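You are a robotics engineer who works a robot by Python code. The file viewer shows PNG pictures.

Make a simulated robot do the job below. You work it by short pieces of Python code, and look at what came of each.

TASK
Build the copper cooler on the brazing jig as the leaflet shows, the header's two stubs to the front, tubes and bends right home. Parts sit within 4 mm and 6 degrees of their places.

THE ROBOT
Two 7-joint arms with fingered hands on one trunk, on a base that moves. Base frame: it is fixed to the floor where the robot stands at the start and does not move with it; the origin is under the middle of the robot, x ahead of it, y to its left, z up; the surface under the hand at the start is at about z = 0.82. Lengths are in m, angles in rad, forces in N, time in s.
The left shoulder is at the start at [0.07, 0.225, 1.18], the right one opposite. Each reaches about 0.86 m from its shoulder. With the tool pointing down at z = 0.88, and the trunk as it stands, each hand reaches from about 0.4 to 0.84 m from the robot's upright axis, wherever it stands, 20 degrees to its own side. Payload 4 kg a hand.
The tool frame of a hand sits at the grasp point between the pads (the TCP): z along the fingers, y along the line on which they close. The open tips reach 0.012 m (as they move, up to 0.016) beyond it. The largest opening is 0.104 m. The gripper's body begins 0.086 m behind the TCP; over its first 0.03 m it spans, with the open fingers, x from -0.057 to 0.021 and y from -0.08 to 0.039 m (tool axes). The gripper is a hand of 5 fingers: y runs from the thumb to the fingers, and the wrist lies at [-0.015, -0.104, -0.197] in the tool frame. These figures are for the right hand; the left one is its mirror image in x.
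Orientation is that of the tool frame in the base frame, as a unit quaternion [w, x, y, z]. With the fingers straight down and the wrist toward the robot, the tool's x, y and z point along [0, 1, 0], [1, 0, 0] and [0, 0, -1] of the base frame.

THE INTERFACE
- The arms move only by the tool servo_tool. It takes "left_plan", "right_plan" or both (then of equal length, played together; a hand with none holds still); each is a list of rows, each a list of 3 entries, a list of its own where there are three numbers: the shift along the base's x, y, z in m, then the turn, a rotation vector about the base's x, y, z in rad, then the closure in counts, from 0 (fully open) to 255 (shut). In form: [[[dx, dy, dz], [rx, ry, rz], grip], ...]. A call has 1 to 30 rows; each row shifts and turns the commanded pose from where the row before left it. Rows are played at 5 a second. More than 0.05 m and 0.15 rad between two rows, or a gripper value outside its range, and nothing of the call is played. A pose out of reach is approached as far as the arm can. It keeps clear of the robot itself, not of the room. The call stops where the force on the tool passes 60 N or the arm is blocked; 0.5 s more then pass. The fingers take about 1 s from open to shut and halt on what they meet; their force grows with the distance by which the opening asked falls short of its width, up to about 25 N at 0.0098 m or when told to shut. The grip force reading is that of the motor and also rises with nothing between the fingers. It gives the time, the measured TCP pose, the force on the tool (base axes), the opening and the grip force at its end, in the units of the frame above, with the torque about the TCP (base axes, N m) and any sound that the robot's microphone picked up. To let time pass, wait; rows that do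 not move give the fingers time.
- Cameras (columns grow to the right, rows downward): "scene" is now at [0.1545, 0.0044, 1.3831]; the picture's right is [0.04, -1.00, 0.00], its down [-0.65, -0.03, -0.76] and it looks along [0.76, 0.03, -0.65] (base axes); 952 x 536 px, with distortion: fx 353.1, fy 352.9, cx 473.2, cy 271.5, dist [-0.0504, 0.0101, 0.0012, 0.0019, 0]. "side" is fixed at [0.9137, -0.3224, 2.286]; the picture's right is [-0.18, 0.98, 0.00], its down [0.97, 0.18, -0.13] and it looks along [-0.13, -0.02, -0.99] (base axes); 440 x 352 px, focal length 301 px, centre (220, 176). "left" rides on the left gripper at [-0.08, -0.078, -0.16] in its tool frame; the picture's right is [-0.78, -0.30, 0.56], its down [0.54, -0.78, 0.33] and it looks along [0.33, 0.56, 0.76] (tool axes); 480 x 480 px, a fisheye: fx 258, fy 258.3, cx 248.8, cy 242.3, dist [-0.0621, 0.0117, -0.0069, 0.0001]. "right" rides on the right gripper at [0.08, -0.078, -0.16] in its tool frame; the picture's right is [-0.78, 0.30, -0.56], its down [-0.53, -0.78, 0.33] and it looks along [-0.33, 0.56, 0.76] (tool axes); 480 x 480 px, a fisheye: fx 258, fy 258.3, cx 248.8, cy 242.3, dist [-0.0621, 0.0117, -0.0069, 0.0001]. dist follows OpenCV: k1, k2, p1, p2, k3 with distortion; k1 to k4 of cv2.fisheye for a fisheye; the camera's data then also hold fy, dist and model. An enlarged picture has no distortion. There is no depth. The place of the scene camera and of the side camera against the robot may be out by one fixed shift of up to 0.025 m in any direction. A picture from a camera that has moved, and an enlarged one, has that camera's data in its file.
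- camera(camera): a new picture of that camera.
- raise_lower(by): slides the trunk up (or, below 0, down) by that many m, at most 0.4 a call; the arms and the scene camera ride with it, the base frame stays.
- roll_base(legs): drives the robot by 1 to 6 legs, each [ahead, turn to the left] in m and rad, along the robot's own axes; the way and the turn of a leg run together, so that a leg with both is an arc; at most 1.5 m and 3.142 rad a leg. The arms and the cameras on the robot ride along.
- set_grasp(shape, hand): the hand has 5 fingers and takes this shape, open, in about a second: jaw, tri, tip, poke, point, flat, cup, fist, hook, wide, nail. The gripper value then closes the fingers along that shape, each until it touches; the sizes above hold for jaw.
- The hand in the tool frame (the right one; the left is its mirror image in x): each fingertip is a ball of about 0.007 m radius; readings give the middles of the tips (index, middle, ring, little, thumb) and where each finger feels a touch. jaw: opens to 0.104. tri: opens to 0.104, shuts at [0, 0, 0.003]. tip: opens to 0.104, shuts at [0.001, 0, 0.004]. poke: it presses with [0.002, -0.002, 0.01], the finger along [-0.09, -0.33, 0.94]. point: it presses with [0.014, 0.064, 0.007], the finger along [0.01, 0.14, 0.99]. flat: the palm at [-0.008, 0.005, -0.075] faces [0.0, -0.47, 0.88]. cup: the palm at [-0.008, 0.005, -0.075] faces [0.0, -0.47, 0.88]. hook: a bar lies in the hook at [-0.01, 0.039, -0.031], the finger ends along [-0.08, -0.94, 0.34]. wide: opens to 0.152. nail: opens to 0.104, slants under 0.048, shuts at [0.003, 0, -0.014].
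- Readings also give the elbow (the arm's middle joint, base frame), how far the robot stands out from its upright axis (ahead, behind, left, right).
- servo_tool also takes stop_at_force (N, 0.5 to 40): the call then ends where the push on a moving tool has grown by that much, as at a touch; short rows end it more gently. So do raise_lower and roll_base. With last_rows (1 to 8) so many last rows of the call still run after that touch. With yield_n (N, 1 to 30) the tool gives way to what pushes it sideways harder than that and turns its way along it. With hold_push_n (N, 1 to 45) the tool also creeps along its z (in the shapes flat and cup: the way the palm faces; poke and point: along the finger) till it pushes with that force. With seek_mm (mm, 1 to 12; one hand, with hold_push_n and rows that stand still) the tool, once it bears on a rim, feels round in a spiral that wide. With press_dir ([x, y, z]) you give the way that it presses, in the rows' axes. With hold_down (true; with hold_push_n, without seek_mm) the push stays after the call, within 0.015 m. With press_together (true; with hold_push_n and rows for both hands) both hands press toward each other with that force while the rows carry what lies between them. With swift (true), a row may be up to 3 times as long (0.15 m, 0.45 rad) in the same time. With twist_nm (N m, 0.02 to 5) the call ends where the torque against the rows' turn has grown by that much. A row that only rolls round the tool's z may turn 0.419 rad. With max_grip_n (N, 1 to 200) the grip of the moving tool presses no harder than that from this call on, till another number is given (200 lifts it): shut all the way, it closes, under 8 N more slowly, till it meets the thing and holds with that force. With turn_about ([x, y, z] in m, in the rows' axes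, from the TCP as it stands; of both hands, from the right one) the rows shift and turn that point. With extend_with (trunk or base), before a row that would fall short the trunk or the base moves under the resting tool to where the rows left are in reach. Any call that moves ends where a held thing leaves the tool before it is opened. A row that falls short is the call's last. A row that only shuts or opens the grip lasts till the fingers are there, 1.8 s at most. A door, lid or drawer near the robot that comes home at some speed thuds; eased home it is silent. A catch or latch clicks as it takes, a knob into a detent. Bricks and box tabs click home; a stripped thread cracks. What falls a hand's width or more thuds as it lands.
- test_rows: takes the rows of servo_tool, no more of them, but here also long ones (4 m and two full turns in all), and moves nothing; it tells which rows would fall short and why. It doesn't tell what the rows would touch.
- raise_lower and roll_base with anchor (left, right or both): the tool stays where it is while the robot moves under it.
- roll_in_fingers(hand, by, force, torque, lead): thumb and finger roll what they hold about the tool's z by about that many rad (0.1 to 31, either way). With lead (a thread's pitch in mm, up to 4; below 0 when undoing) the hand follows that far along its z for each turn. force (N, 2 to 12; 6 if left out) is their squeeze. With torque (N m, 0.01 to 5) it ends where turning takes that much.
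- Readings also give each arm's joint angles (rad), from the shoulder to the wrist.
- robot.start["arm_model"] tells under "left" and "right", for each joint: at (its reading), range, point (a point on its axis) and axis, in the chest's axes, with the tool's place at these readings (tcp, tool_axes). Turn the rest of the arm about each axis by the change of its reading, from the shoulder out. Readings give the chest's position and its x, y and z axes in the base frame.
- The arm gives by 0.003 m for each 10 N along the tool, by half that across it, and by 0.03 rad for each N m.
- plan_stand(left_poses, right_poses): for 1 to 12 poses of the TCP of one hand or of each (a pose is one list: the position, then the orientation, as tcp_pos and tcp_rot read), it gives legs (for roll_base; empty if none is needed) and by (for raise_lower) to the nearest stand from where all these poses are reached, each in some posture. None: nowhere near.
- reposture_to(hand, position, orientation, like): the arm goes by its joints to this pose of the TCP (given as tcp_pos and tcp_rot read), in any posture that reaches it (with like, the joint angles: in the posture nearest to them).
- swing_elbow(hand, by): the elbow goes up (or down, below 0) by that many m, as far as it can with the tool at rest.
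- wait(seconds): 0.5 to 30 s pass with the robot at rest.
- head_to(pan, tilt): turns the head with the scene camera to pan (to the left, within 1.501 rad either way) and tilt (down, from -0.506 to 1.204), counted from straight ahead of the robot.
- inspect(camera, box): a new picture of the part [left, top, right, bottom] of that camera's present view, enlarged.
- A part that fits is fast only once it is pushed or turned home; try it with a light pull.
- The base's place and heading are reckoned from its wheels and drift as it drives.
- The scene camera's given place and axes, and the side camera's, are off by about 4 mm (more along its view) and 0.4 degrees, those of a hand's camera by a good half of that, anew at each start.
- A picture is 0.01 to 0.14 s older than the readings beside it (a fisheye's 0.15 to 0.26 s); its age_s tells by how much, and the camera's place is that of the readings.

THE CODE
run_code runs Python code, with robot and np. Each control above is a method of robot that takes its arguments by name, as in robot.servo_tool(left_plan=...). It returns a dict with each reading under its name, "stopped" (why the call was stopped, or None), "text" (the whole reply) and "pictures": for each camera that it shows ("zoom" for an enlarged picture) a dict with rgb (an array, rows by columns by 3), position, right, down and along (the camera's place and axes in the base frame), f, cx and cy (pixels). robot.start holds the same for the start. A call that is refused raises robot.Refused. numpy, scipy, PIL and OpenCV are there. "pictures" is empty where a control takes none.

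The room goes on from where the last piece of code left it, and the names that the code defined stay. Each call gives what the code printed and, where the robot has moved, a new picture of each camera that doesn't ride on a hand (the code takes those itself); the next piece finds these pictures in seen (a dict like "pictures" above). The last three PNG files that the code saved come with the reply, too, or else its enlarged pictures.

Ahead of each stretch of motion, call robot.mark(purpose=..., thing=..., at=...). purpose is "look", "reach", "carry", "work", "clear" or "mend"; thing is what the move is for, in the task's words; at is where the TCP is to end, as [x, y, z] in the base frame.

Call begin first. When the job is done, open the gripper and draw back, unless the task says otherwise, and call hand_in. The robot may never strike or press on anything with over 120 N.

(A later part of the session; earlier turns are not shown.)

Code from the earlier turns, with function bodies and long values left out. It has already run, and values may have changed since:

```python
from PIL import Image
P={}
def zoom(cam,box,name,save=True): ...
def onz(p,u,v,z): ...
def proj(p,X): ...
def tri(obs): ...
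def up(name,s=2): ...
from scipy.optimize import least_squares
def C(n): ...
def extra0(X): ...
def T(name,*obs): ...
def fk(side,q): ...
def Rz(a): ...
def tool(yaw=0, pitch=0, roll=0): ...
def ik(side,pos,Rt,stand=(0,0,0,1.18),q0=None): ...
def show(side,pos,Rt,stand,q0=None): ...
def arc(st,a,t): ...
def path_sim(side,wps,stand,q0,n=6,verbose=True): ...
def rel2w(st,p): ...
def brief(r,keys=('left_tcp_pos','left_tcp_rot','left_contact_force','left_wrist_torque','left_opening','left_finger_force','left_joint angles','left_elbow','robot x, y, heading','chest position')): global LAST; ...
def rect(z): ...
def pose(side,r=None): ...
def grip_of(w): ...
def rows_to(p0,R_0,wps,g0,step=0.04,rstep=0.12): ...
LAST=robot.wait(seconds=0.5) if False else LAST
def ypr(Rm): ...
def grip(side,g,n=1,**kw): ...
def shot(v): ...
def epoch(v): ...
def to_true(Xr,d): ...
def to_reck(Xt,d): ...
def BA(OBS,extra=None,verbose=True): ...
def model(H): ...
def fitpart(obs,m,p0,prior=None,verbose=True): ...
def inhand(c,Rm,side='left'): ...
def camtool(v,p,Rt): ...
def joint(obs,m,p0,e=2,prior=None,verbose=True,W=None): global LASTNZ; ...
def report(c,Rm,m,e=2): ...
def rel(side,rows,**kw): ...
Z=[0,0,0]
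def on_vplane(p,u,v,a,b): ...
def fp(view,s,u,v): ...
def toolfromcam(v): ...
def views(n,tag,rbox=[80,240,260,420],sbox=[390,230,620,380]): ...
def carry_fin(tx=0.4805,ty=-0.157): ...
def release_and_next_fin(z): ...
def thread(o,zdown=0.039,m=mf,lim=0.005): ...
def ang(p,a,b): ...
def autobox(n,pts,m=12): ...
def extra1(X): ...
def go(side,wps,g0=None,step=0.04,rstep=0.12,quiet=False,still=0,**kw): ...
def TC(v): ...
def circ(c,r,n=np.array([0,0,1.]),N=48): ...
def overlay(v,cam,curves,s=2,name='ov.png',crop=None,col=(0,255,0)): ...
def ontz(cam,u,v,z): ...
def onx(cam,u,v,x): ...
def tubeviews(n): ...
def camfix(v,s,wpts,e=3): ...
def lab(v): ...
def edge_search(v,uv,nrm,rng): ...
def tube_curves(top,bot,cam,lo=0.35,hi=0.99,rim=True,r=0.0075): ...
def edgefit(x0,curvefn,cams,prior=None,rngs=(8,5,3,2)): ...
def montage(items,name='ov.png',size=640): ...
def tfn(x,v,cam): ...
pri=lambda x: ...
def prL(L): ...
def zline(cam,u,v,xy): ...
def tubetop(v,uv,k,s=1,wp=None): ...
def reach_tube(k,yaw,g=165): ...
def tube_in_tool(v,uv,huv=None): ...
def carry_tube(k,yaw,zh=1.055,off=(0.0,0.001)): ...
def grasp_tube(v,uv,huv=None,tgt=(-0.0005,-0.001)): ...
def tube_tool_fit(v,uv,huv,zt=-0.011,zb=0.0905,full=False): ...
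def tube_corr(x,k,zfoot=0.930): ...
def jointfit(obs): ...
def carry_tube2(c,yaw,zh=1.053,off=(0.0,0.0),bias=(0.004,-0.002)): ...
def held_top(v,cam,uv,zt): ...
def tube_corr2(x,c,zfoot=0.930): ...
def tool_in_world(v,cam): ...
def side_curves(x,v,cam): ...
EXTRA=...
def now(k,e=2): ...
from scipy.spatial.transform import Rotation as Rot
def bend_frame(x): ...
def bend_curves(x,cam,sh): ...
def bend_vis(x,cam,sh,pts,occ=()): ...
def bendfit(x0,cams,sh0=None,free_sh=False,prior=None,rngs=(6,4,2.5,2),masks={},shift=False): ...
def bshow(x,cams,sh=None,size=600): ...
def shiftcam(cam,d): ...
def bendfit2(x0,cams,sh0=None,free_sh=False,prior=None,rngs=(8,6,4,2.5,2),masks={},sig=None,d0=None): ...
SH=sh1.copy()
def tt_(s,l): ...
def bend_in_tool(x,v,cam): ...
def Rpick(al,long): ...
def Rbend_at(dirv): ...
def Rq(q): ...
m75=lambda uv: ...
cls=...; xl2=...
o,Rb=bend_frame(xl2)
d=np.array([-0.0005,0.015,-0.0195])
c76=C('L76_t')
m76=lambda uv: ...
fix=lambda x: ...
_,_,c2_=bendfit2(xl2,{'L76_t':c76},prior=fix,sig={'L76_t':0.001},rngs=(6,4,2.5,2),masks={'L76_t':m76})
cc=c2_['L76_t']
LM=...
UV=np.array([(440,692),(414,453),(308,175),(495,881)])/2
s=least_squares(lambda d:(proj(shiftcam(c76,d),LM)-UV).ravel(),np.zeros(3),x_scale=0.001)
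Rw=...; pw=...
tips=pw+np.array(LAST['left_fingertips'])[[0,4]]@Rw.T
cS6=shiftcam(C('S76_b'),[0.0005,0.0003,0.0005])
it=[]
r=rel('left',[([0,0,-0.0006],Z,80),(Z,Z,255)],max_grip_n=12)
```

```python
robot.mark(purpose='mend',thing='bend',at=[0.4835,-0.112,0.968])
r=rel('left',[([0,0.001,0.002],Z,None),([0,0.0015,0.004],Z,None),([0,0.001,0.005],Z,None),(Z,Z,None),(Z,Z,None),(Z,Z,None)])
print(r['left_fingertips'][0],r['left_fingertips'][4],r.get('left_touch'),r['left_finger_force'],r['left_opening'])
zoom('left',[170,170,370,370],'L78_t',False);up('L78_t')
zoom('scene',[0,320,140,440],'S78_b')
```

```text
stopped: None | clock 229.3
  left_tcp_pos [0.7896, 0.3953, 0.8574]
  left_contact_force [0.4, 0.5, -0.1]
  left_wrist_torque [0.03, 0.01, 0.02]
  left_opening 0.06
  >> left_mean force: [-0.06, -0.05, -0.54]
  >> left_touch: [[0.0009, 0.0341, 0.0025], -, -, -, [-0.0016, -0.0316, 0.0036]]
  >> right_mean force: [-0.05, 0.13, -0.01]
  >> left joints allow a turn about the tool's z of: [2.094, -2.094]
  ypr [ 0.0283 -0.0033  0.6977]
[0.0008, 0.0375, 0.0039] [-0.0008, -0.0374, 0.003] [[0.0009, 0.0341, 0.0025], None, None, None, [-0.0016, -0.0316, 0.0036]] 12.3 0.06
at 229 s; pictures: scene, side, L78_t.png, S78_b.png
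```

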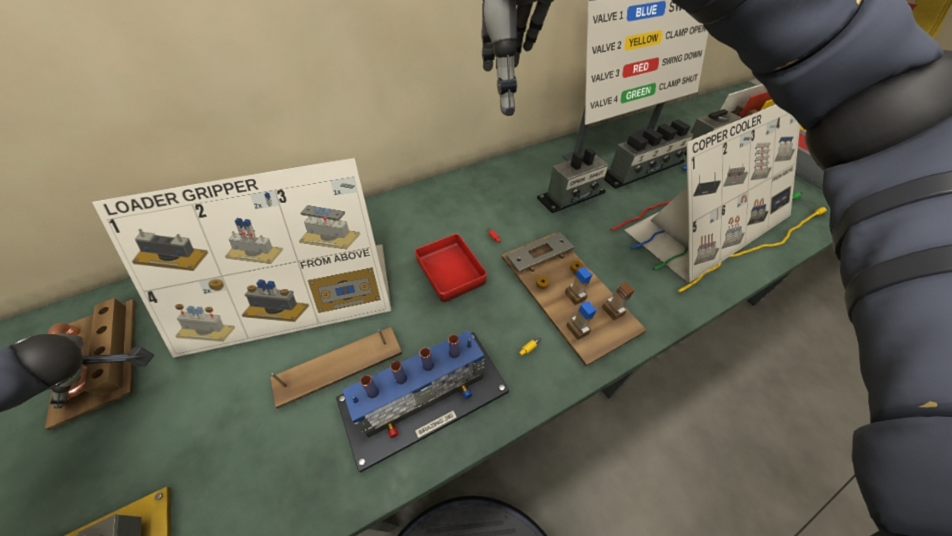

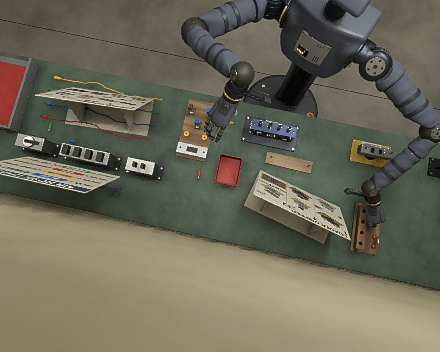

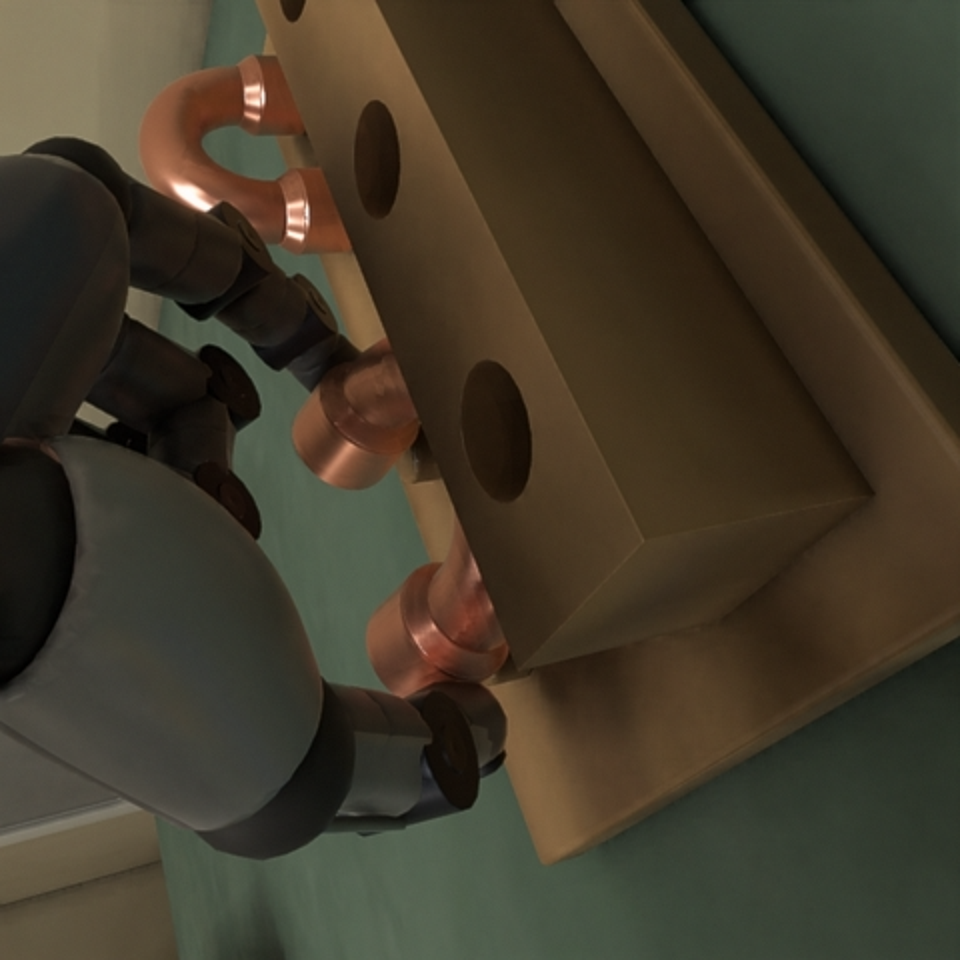

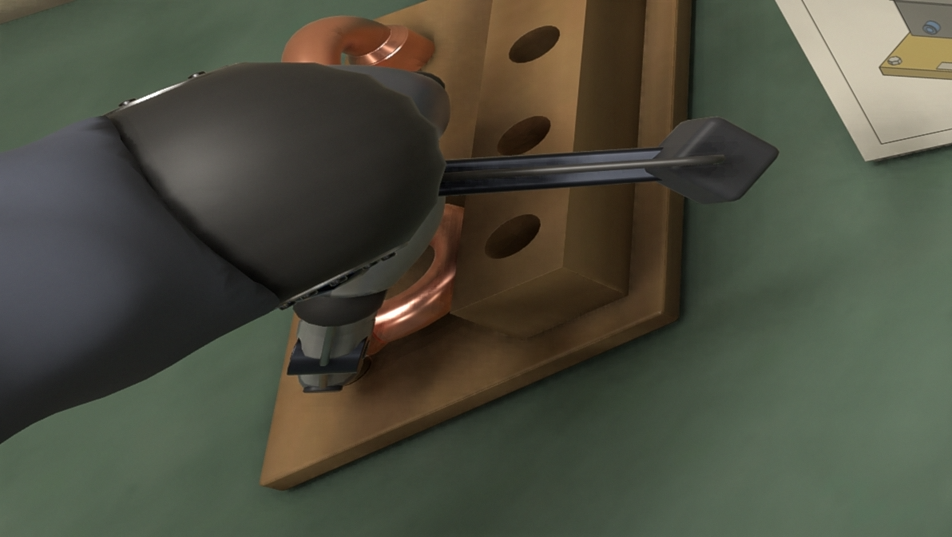

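```python
def pose2x(o_,Rm):
    u=Rm[:,2]; ax=np.cross([0,0,1.],u); s_=np.linalg.norm(ax); rv=ax/max(s_,1e-9)*np.arctan2(s_,u[2])
    M=Rot.from_rotvec(rv).as_matrix().T@Rm; return np.r_[o_,np.arctan2(M[1,0],M[0,0]),rv[:2]]
pw,Rw=tool_in_world('L76_t',cc); BT=(Rw.T@(o-pw),Rw.T@Rb); print('before',BT[0],BT[1][:,0],BT[1][:,2])
def held_x(v,cam,BT):
    pw,Rw=tool_in_world(v,cam); return pose2x(pw+Rw@BT[0],Rw@BT[1])
c78=C('L78_t'); x0=held_x('L78_t',c78,BT)
m78=lambda uv:(uv[:,0]<259.5-(335-uv[:,1])*0.389-3)&(uv[:,1]<338)
xh,_,ch=bendfit2(x0,{'L78_t':c78},prior=lambda x:(x[:3]-x0[:3])/0.0015,rngs=(6,4,2.5,2),masks={'L78_t':m78})
BT2=bend_in_tool(xh,'L78_t',ch['L78_t']); bshow(xh,ch,size=700)
cs=C('S78_b'); sv=seen['scene']
LB=[onz(sv,172,357,0.821),onz(sv,391,310,0.821)]; print(LB)
```

```text
before [0.0053 0.0003 0.0075] [-0.001   1.      0.0021] [-0.8355  0.0003 -0.5495]
 bend fit median |r| 0.17 cam shifts [-0.  0. -0.]
base in tool [0.0058 0.001  0.0069] neck centre [-0.0138  0.0008 -0.0031] long axis [ 0.0155  0.9989 -0.0451] up [-0.8914 -0.0067 -0.4532]
[array([0.778 , 0.2533, 0.821 ]), array([ 0.6718, -0.1601,  0.821 ])]
at 229 s; pictures: ov.png
```

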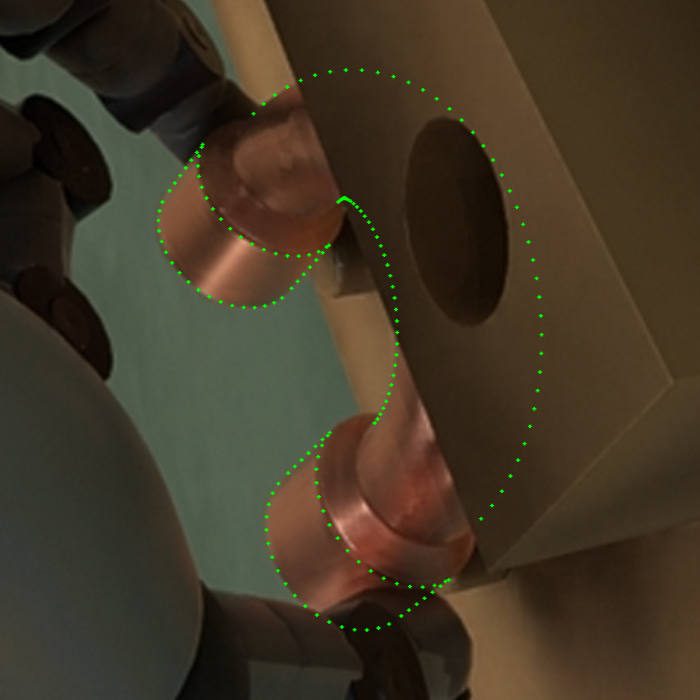

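```python
zoom('left',[170,170,370,370],'L79_t',False)
c79=C('L79_t'); x0=held_x('L79_t',c79,BT2)
xh,_,ch=bendfit2(x0,{'L79_t':c79},prior=lambda x:(x[:3]-x0[:3])/0.0015,rngs=(6,4,2.5,2),masks={'L79_t':m78})
BT3=bend_in_tool(xh,'L79_t',ch['L79_t'])
p,Rt=pose('left')
def Rlean(yaw,beta):  # beta>0: hand leans to its +x side
    return Rot.from_rotvec([0,0,yaw]).as_matrix()@Rpick(-beta,[1,0,0])
Rfin=Rbend_at([-0.018,-1])@BT3[1].T; print('final z',Rfin[:,2],np.degrees(np.arccos(-Rfin[2,2])))
cb_=np.array([0.4795,-0.1097]); base_t=np.array([cb_[0]+0.002,cb_[1]-0.002,0.988]); tfin=base_t-Rfin@BT3[0]; print(tfin)
wps=[(p+[0,0.004,0.012],Rlean(0.028,np.radians(-33)),None),(p+[-0.015,0.0,0.06],Rlean(0.0,np.radians(0)),None),([0.715,0.33,0.98],Rlean(-0.35,np.radians(35)),None),([0.60,0.13,1.02],Rlean(-0.95,np.radians(55)),None,0.045),([0.52,-0.06,1.02],Rlean(-1.45,np.radians(62)),None,0.045),(tfin+[0.004,0.006,0.008],Rfin,None,0.035),(tfin,Rfin,None)]
rows=rows_to(p,Rt,wps,255,0.04,0.145); print(len(rows))
rr=robot.test_rows(left_plan=rows[:30]); print(rr['text'][:400])
# clearance of hand points from the leaflet face
A_=np.array([0.778,0.2533,0.821]); B_=np.array([0.6718,-0.1601,0.821]); T_=np.array([0.92,0.2,1.086]); n_=np.cross(B_-A_,T_-A_); n_/=np.linalg.norm(n_); n_*=-np.sign(n_[0])
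q=p.copy(); Rc=Rt.copy(); HP=np.array([[0.015,-0.104,-0.197],[-0.08,-0.078,-0.16],[0.045,0.06,-0.09],[0.045,0.02,-0.13],[0,0.05,0]])
for i,(dd,rv,_) in enumerate(rows):
    q=q+dd; Rc=Rot.from_rotvec(rv).as_matrix()@Rc; W=q+HP@Rc.T
    if i%2==0: print(i,np.round(q,3),'up',np.round(Rc@BT3[1][:,2],2),'leaflet dist',np.round((W-A_)@n_,3),'wrist',np.round(W[0],2))
```

```text
bend fit median |r| 0.09 cam shifts [ 0.  0. -0.]
base in tool [0.0058 0.001  0.0068] neck centre [-0.0138  0.0008 -0.0031] long axis [ 0.016   0.9989 -0.0449] up [-0.892 -0.006 -0.452]
final z [-0.8899  0.0609 -0.452 ] 63.12592381240596
[ 0.485  -0.111   0.9963]
24
every row is in reach
left fingertips at the last pose, as now bent (base frame): [[0.479, -0.149, 0.994], [0.542, -0.112, 1.015], [0.554, -0.11, 1.003], [0.564, -0.11, 0.995], [0.484, -0.074, 0.995]]
0 [0.79  0.399 0.869] up [ 0.02 -0.99 -0.11] leaflet dist [0.196 0.119 0.042 0.087 0.004] wrist [0.69 0.3  1.04]
2 [0.782 0.397 0.893] up [ 0.01 -0.98  0.18] leaflet dist [0.237 0.166 0.066 0.116 0.022] wrist [0.68 0.35 1.09]
4 [0.775 0.395 0.917] up [-0.01 -0.89  0.45] leaflet dist [0.269 0.209 0.085 0.138 0.039] wrist [0.67 0.41 1.11]
6 [0.751 0.369 0.942] up [-0.09 -0.75  0.65] leaflet dist [0.294 0.255 0.098 0.152 0.064] wrist [0.66 0.44 1.13]
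8 [0.727 0.343 0.967] up [-0.15 -0.55  0.82] leaflet dist [0.303 0.289 0.108 0.16  0.091] wrist [0.66 0.47 1.14]
10 [0.696 0.297 0.987] up [-0.18 -0.38  0.91] leaflet dist [0.297 0.306 0.114 0.159 0.118] wrist [0.66 0.46 1.13]
12 [0.657 0.23  1.   ] up [-0.17 -0.26  0.95] leaflet dist [0.28  0.31  0.119 0.155 0.144] wrist [0.67 0.41 1.13]
14 [0.619 0.163 1.013] up [-0.14 -0.14  0.98] leaflet dist [0.258 0.307 0.127 0.153 0.173] wrist [0.67 0.35 1.13]
16 [0.584 0.092 1.02 ] up [-0.1  -0.06  0.99] leaflet dist [0.23  0.295 0.134 0.149 0.196] wrist [0.68 0.27 1.12]
18 [0.552 0.016 1.02 ] up [-0.06 -0.02  1.  ] leaflet dist [0.201 0.278 0.139 0.143 0.214] wrist [0.69 0.17 1.11]
20 [ 0.52 -0.06  1.02] up [-0.02  0.    1.  ] leaflet dist [0.173 0.261 0.149 0.142 0.232] wrist [0.69 0.07 1.1 ]
22 [ 0.489 -0.105  1.004] up [-0. -0.  1.] leaflet dist [0.155 0.249 0.161 0.146 0.248] wrist [ 0.68 -0.01  1.08]
at 229 s; pictures: scene, side, 431_zoom.png
```

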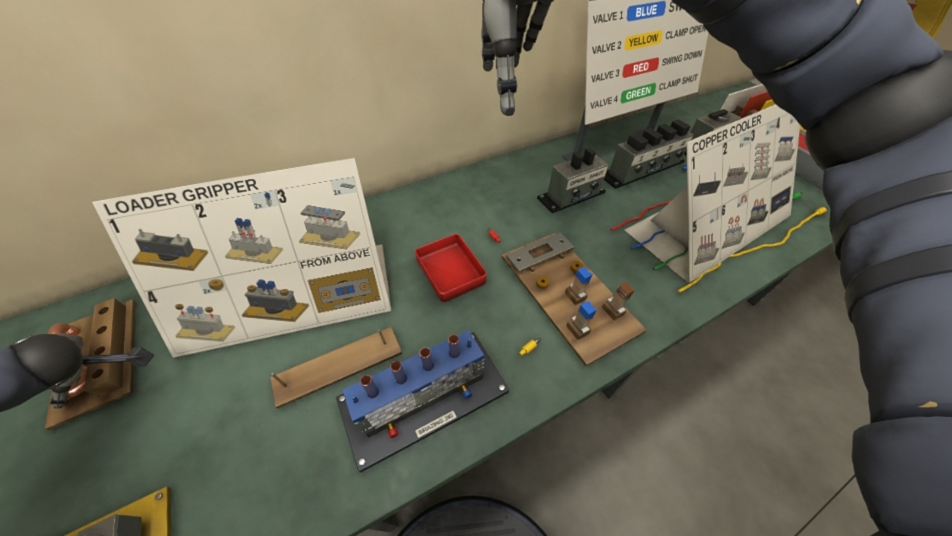

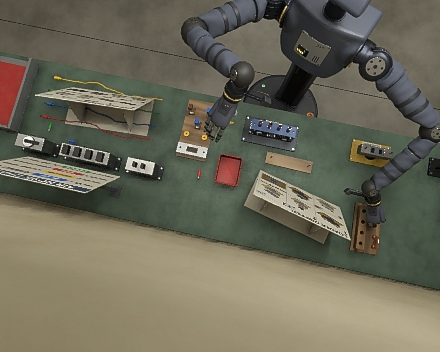

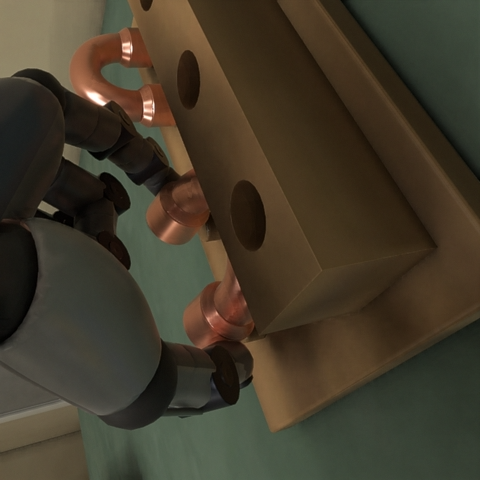

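```python
robot.mark(purpose='carry',thing='bend',at=[float(tfin[0]),float(tfin[1]),0.968])
r=go('left',wps,still=2,rstep=0.145)
print(r['left_fingertips'][0],r['left_fingertips'][4],r.get('left_touch'),r['left_finger_force'],r['left_opening'])
tubeviews(80)
```

```text
stopped: None | clock 234.9
  left_tcp_pos [0.4844, -0.1118, 0.997]
  left_contact_force [-0.9, -0.3, 0.0]
  left_wrist_torque [0.0, -0.01, 0.0]
  left_opening 0.0596
  left_finger_force 11.9
  left_joint angles [1.22, 0.867, -1.642, 1.688, 2.588, -1.148, -0.469]
  left_elbow [0.5726, 0.2578, 1.1716]
  chest position [0.1275, -0.0558, 1.2517]
  >> left_mean force: [0.19, 0.14, -0.18]
  >> left_touch: [[0.0016, 0.0336, 0.0028], -, -, -, [0.0006, -0.0305, 0.0042]]
  >> right_mean force: [0.18, -0.17, -0.26]
  >> left joints allow a turn about the tool's z of: [1.396, -3.316]
  ypr [-1.6333 -0.0061 -1.1068]
[0.0008, 0.0375, 0.0039] [0.0002, -0.0354, 0.0033] [[0.0016, 0.0336, 0.0028], None, None, None, [0.0006, -0.0305, 0.0042]] 11.9 0.0596
at 235 s; pictures: scene, side, L80_t.png, S80_t.png, R80_t.png
```

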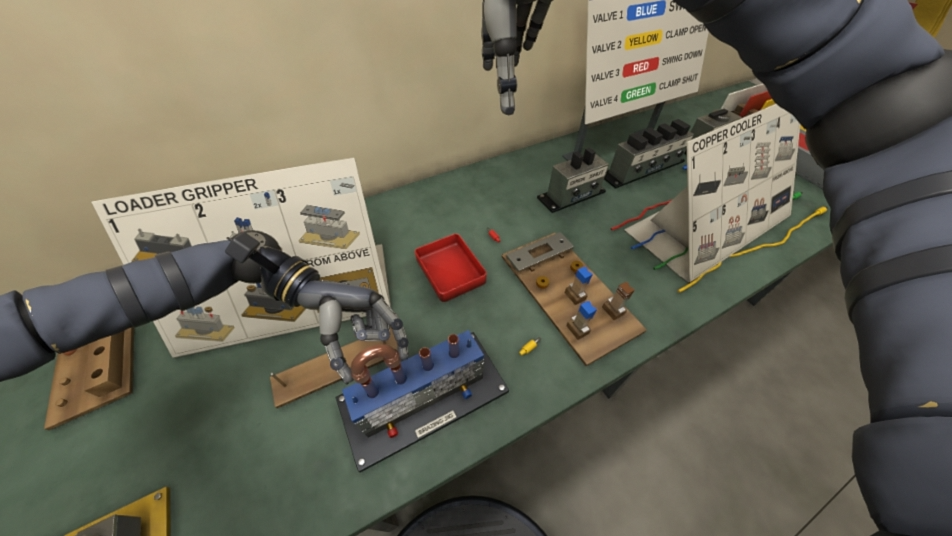

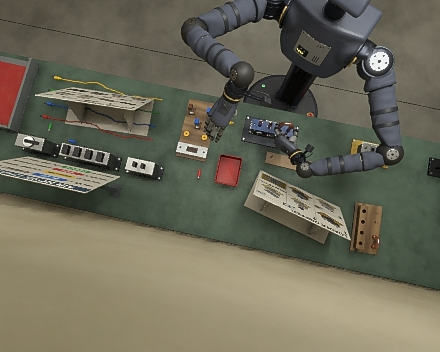

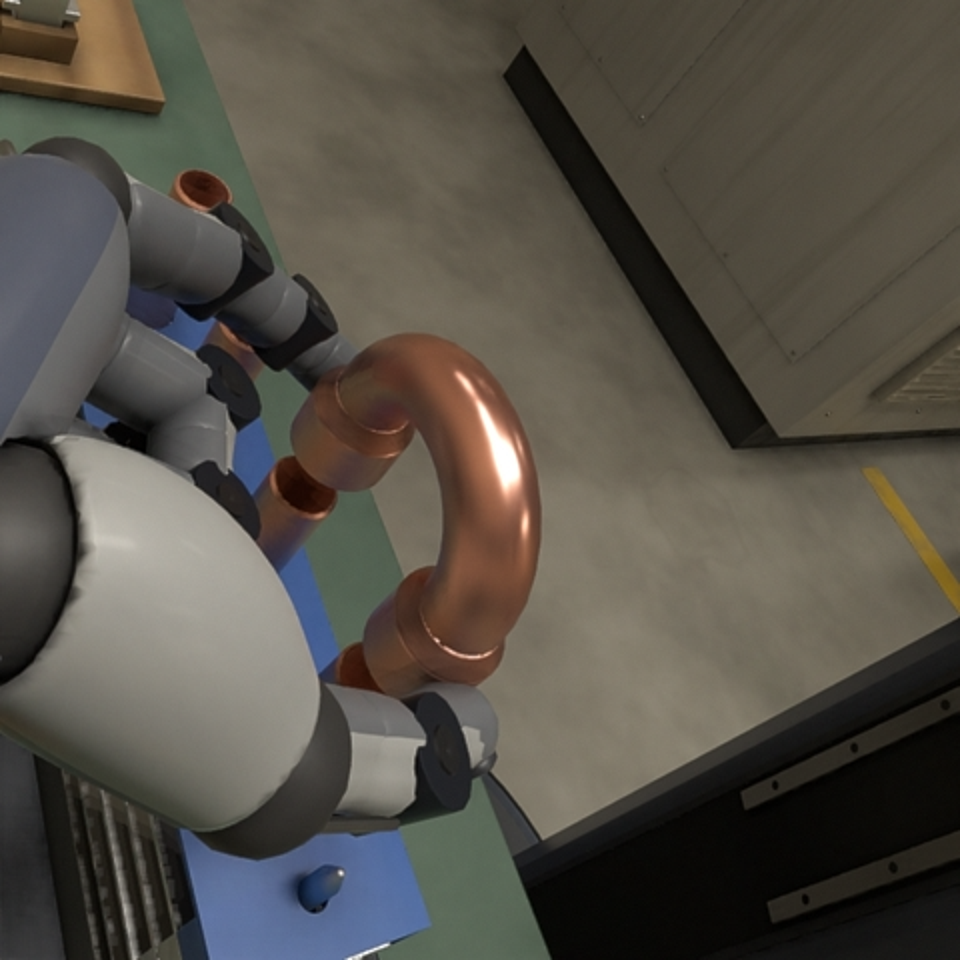

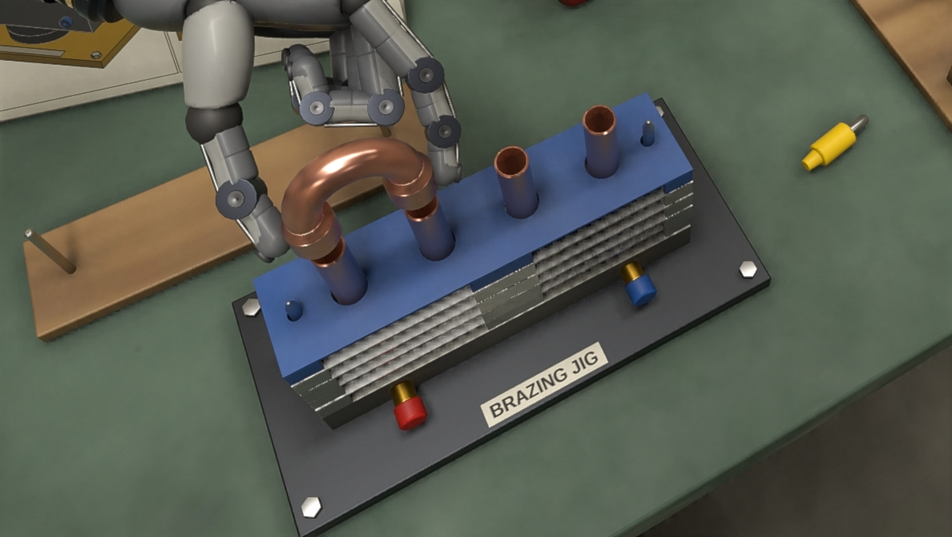

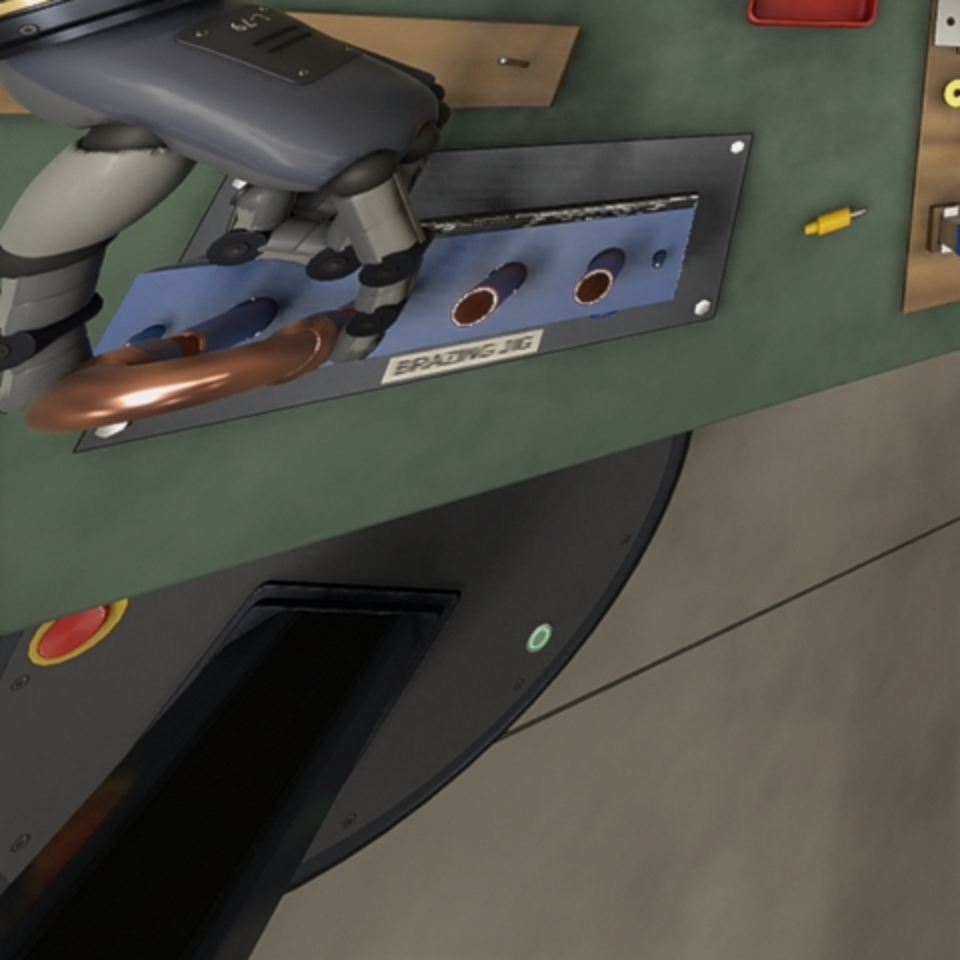

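```python
up('R71_t'); Image.fromarray(P['S71_t']['rgb']).save('S71_t.png')
```

```text
at 235 s; pictures: R71_t.png, S71_t.png
```

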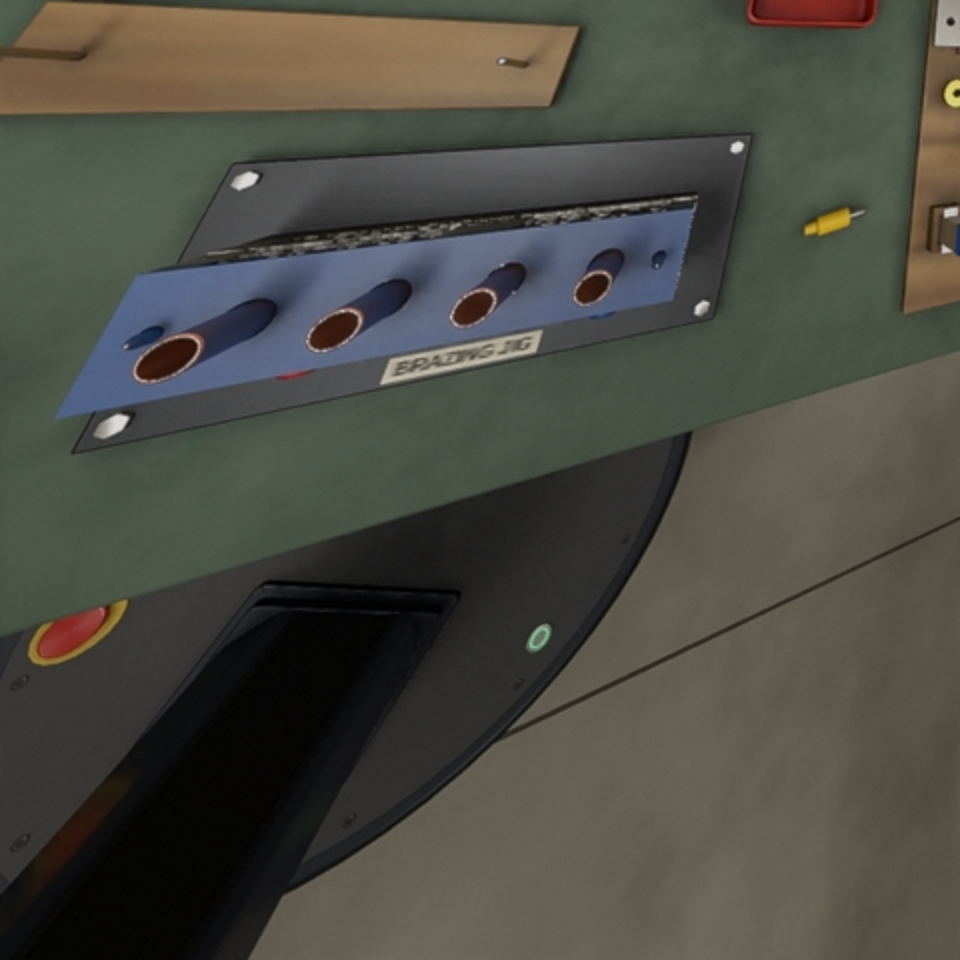

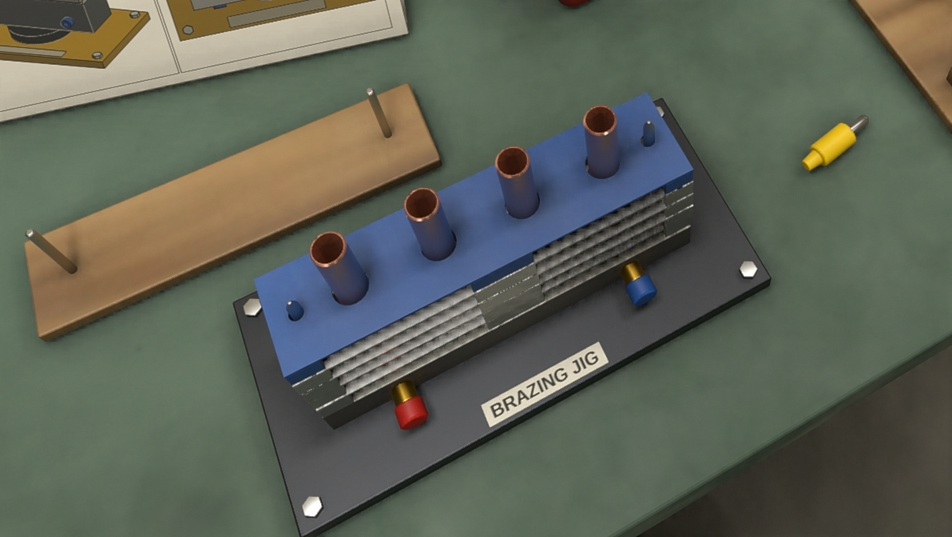

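```python
c71,Wq=jointfit({'S71_t':(1,{'cBL':(255,279),'cFL':(284,377),'cFR':(692,170),'cBR':(647,93),'tipL':(290,301),'tipR':(648.5,121.5),'bFL':(312.5,507),'bFR':(748.3,269.7),'bBL':(252.5,307)}),
 'R71_t':(2,{'bBL':(245,180.5),'bBR':(737,147.5),'bFR':(702,308),'bFL':(112,425.5),'cFL':(55,419),'cBL':(138,275),'cFR':(672,299)})})
for k,a,b in (('T1',(168,358),(328,248)),('T2',(334.5,330),(421.5,204)),('T3',(474,307.5),(512,162)),('T4',(592.5,287.5),(599.5,120.5))):
    t,e=tri([(c71['R71_t'],a[0]/2,a[1]/2),(c71['S71_t'],*b)])
    x=edgefit(np.r_[t],lambda x,v_,cam:[circ(x[:3],0.0079,N=40)],c71,rngs=(2,1.5)); print(k,t,e,x); EXTRA[k]=(t+x)/2
cams,Wq=jointfit({'S80_t':(1,{'cBL':(254,279),'cFL':(283,377),'cFR':(691.5,170),'cBR':(646.5,93),'tipL':(289,301),'tipR':(648,121.5),'bFL':(311.5,507.5),'bFR':(748,269.7),'bBL':(251.5,307),'T3':(511,162),'T4':(599,120.5)}),
 'R80_t':(2,{'bBR':(737.5,147),'bFR':(702.5,307.5),'T3':(475.5,306.5),'T4':(593.5,286.5),'cFR':(673,298.5),'cBL':(140,274)}),
 'L80_t':(2,{'tipL':(341,873),'cFL':(430,926),'T4':(201,190),'T2':(303,485)})})
x0=held_x('L80_t',cams['L80_t'],BT3); print(x0)
mk={'L80_t':lambda uv:uv[:,1]<340,'R80_t':lambda uv:uv[:,0]<160}
xh,_,ch=bendfit2(x0,cams,rngs=(8,6,4,2.5,2),masks=mk,sig={'L80_t':0.001,'S80_t':0.0002,'R80_t':0.0002})
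print(xh); BT4=bend_in_tool(xh,'L80_t',ch['L80_t'])
it=[]
for v,c in ch.items():
    pts=np.vstack(bend_curves(xh,c,SH)); it.append((v,c,[pts[bend_vis(xh,c,SH,pts)],circ(EXTRA['T1'],0.0079,N=30),circ(EXTRA['T2'],0.0079,N=30)]))
montage(it,size=640)
```

```text
plate shift [0.0008 0.0009 0.0037] rms 0.4112569938403584
 edge fit median |r| 0.17
T1 [ 0.4801 -0.0881  0.9728] [0.0001, 0.0001] [ 0.4801 -0.088   0.9722]
 edge fit median |r| 0.17
T2 [ 0.4793 -0.1312  0.9725] [0.0, 0.0] [ 0.4793 -0.1312  0.9723]
 edge fit median |r| 0.18
T3 [ 0.478  -0.1751  0.9724] [0.0001, 0.0001] [ 0.4781 -0.1751  0.9721]
 edge fit median |r| 0.46
T4 [ 0.4772 -0.2199  0.9724] [0.0001, 0.0001] [ 0.4773 -0.2202  0.9713]
plate shift [0.0008 0.0009 0.003 ] rms 0.44826006740696106
[ 0.4791 -0.1088  0.9892 -1.5885 -0.0002  0.0059]
 bend fit median |r| 0.20 cam shifts [-0.   0.1  0.  -0.  -0.1 -0.   0.8 -0.3  0.2]
[ 0.4797 -0.1092  0.9884 -1.5795 -0.0175  0.074 ]
base in tool [0.0067 0.0011 0.0075] neck centre [-0.0122  0.0005 -0.0038] long axis [ 0.0044  0.9981 -0.0615] up [-0.8595 -0.0277 -0.5104]
at 235 s; pictures: ov.png
```

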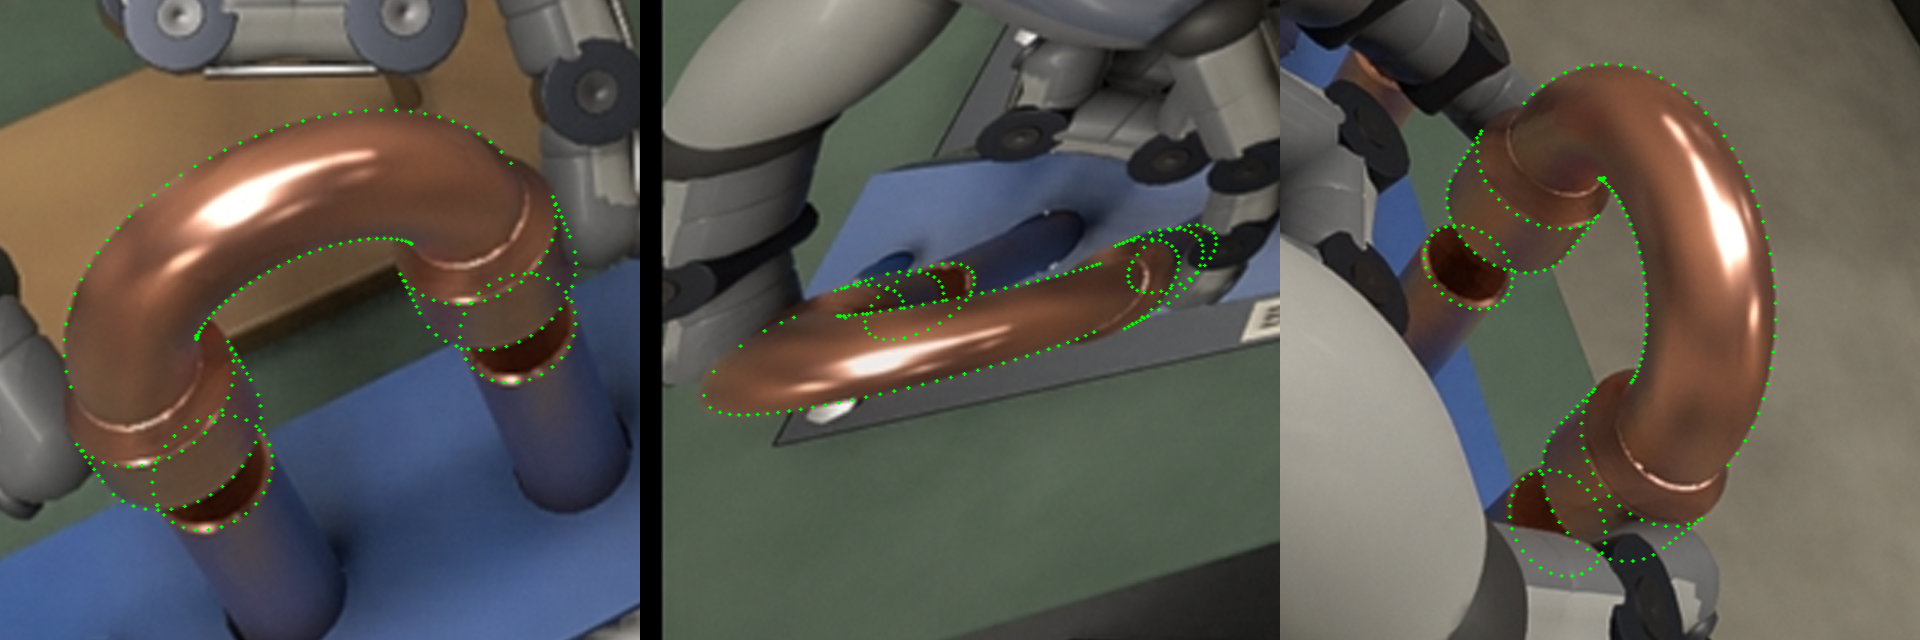

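```python
def bend_corr(xh,v,cam,A,B,zb):
    o_,Rb_=bend_frame(xh); pw,Rw=tool_in_world(v,cam); dirv=B-A
    if dirv@Rb_[:,0]<0: dirv=-dirv
    dR=Rbend_at(dirv)@Rb_.T; c=(A+B)/2; tgt=np.array([c[0],c[1],zb])+dR@(pw-o_)
    d=tgt-pw; rv=Rot.from_matrix(dR).as_rotvec(); print('d',d,'rv',rv); return d,rv
d,rv=bend_corr(xh,'L80_t',ch['L80_t'],EXTRA['T1'],EXTRA['T2'],0.976)
r=rel('left',[(d*[0.5,0.5,0.35],rv*0.5,None),(d*[0.5,0.5,0.35],rv*0.5,None),(d*[0,0,0.3],Z,None),(Z,Z,None),(Z,Z,None)])
print(r.get('left_touch'),r['left_finger_force'])
tubeviews(81)
```

```text
d [-0.0007 -0.0006 -0.0122] rv [ 0.0172 -0.0741 -0.0101]
stopped: None | clock 235.9
  left_tcp_pos [0.4853, -0.1121, 0.9847]
  left_contact_force [0.4, -0.7, -0.7]
  left_wrist_torque [0.02, 0.0, 0.01]
  left_opening 0.0595
  >> left_mean force: [0.02, 0.44, -0.56]
  >> left_touch: [[0.0009, 0.034, 0.0033], -, -, -, [-0.0005, -0.0313, 0.0039]]
  >> right_mean force: [-0.09, -0.31, -0.1]
  >> left joints allow a turn about the tool's z of: [1.571, -3.491]
  ypr [-1.643  -0.0258 -1.033 ]
[[0.0009, 0.034, 0.0033], None, None, None, [-0.0005, -0.0313, 0.0039]] 12.0
at 236 s; pictures: scene, side, L81_t.png, S81_t.png, R81_t.png
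```

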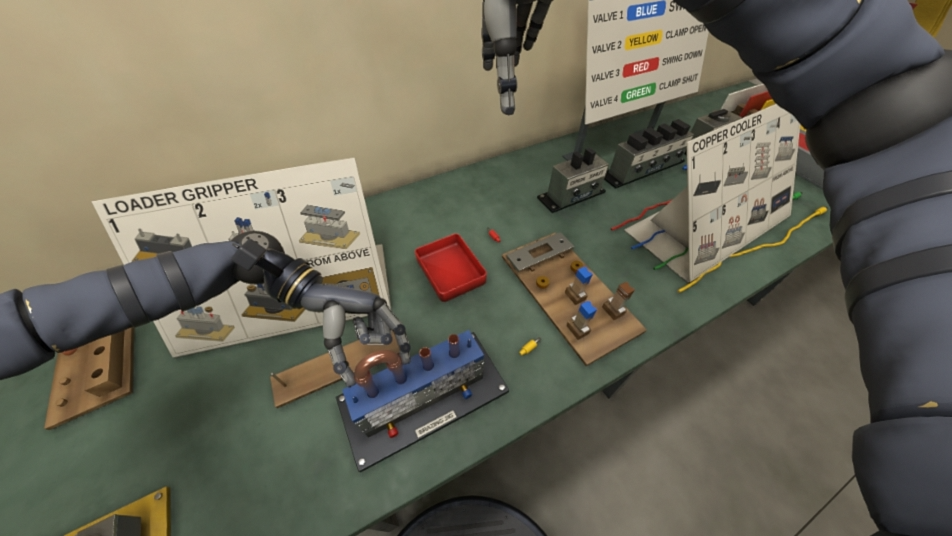

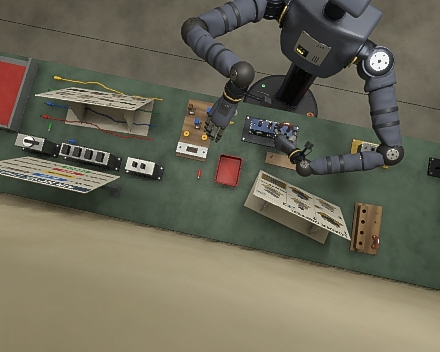

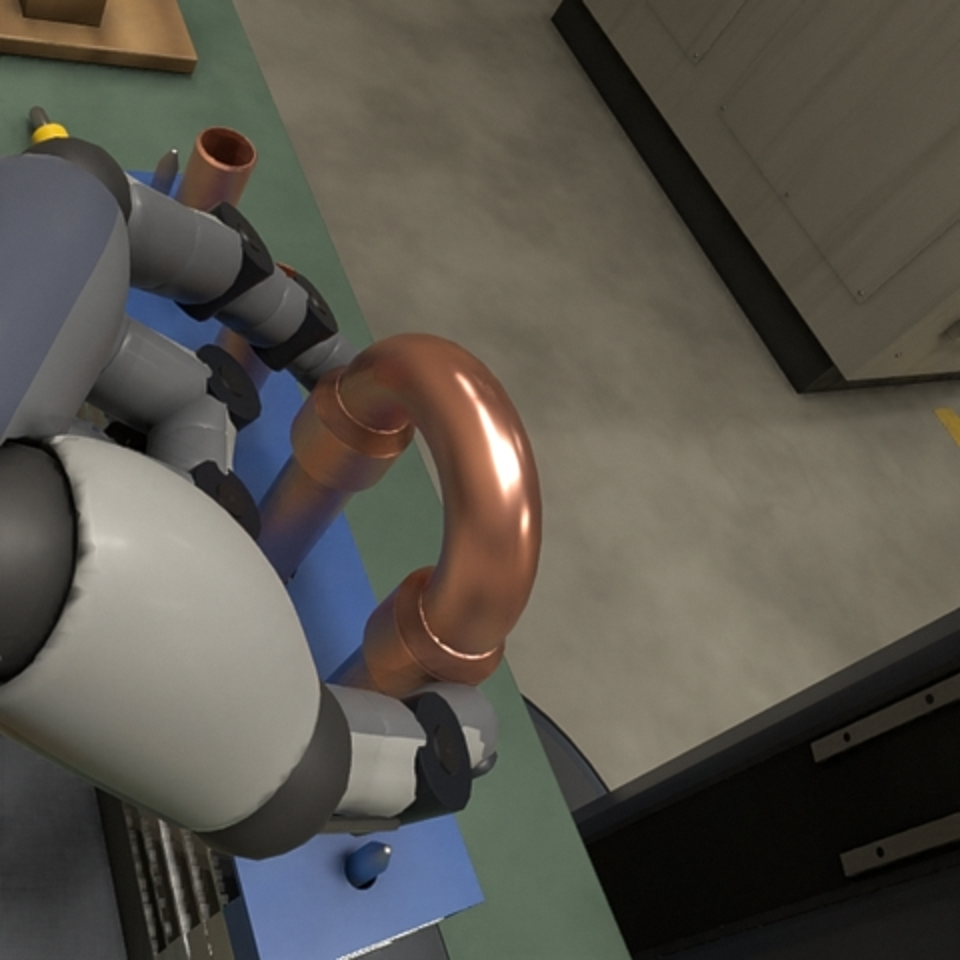

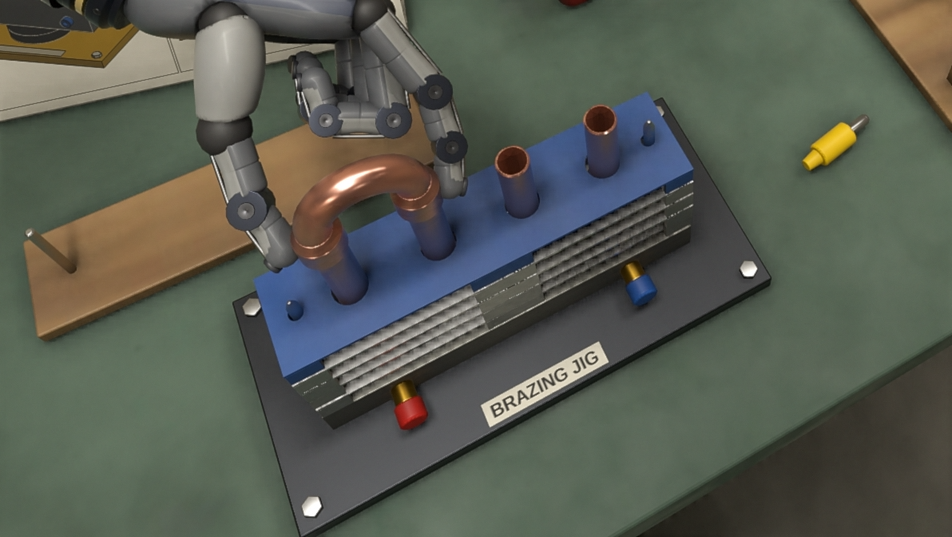

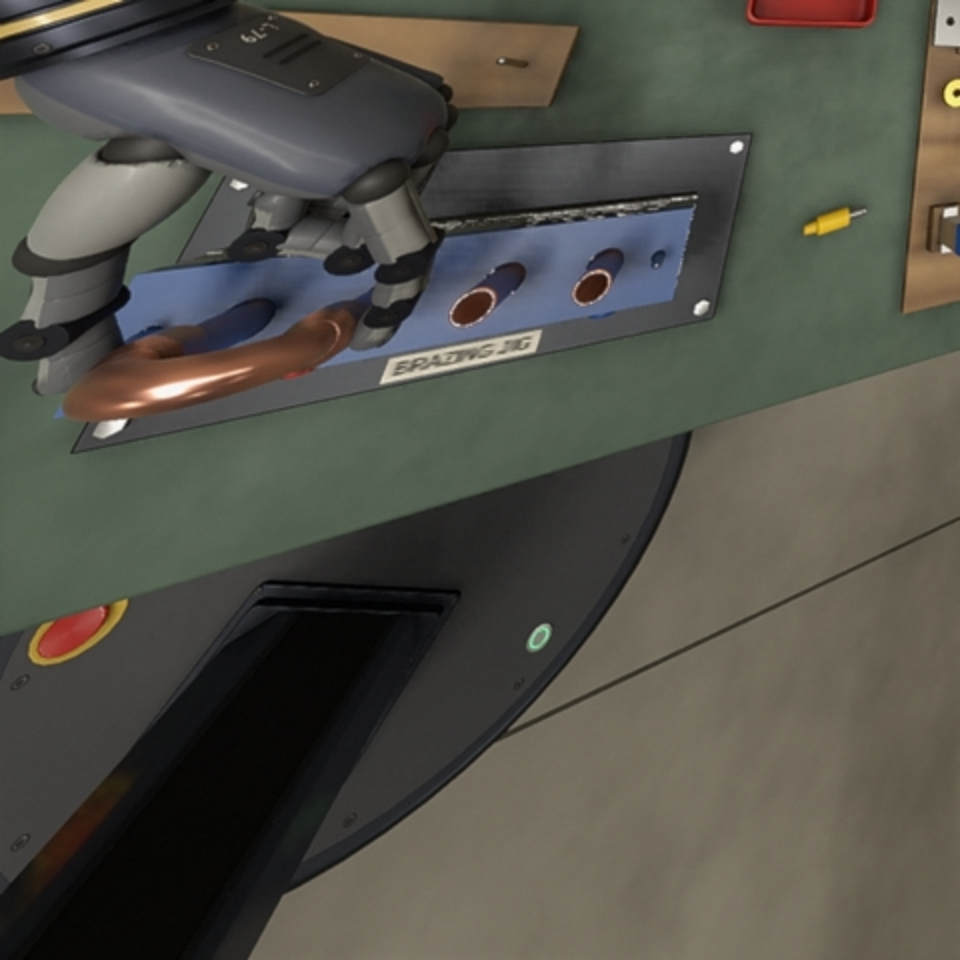

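```python
cams,Wq=jointfit({'S81_t':(1,{'cBL':(255,279),'cFL':(283.5,377),'cFR':(692,170),'cBR':(647,93),'tipL':(289.5,301),'tipR':(648.5,121.5),'bFL':(312,507.3),'bFR':(748.5,269.7),'bBL':(252,307),'T3':(511.7,162),'T4':(599.7,120.5)}),
 'R81_t':(2,{'bBR':(736.5,147),'bFR':(701.3,307.5),'T3':(473,306.5),'T4':(591.3,286.5),'cFR':(671.5,298.5),'cBL':(137,274)}),
 'L81_t':(2,{'tipL':(386,850),'cFL':(483,901),'T4':(227,150),'tipR':(175,152)})})
x0=held_x('L81_t',cams['L81_t'],BT4); print(x0)
mk={'L81_t':lambda uv:uv[:,1]<340,'R81_t':lambda uv:uv[:,0]<160}
xh,_,ch=bendfit2(x0,cams,rngs=(6,4,2.5,2),masks=mk,sig={'L81_t':0.001,'S81_t':0.0002,'R81_t':0.0002})
print(xh); d,rv=bend_corr(xh,'L81_t',ch['L81_t'],EXTRA['T1'],EXTRA['T2'],0.976); bshow(xh,ch,size=500)
```

```text
plate shift [0.0008 0.0009 0.0034] rms 0.48288389388552483
[ 0.4805 -0.1097  0.9759 -1.5845 -0.0009 -0.0005]
 bend fit median |r| 0.21 cam shifts [-0.  -0.1 -0.   0.   0.1  0.   0.1  0.5  0.2]
[ 0.4802 -0.1095  0.9756 -1.5826  0.0015 -0.0035]
d [-0.0004 -0.0002  0.0004] rv [-0.0015  0.0036 -0.0069]
at 236 s; pictures: ov.png
```

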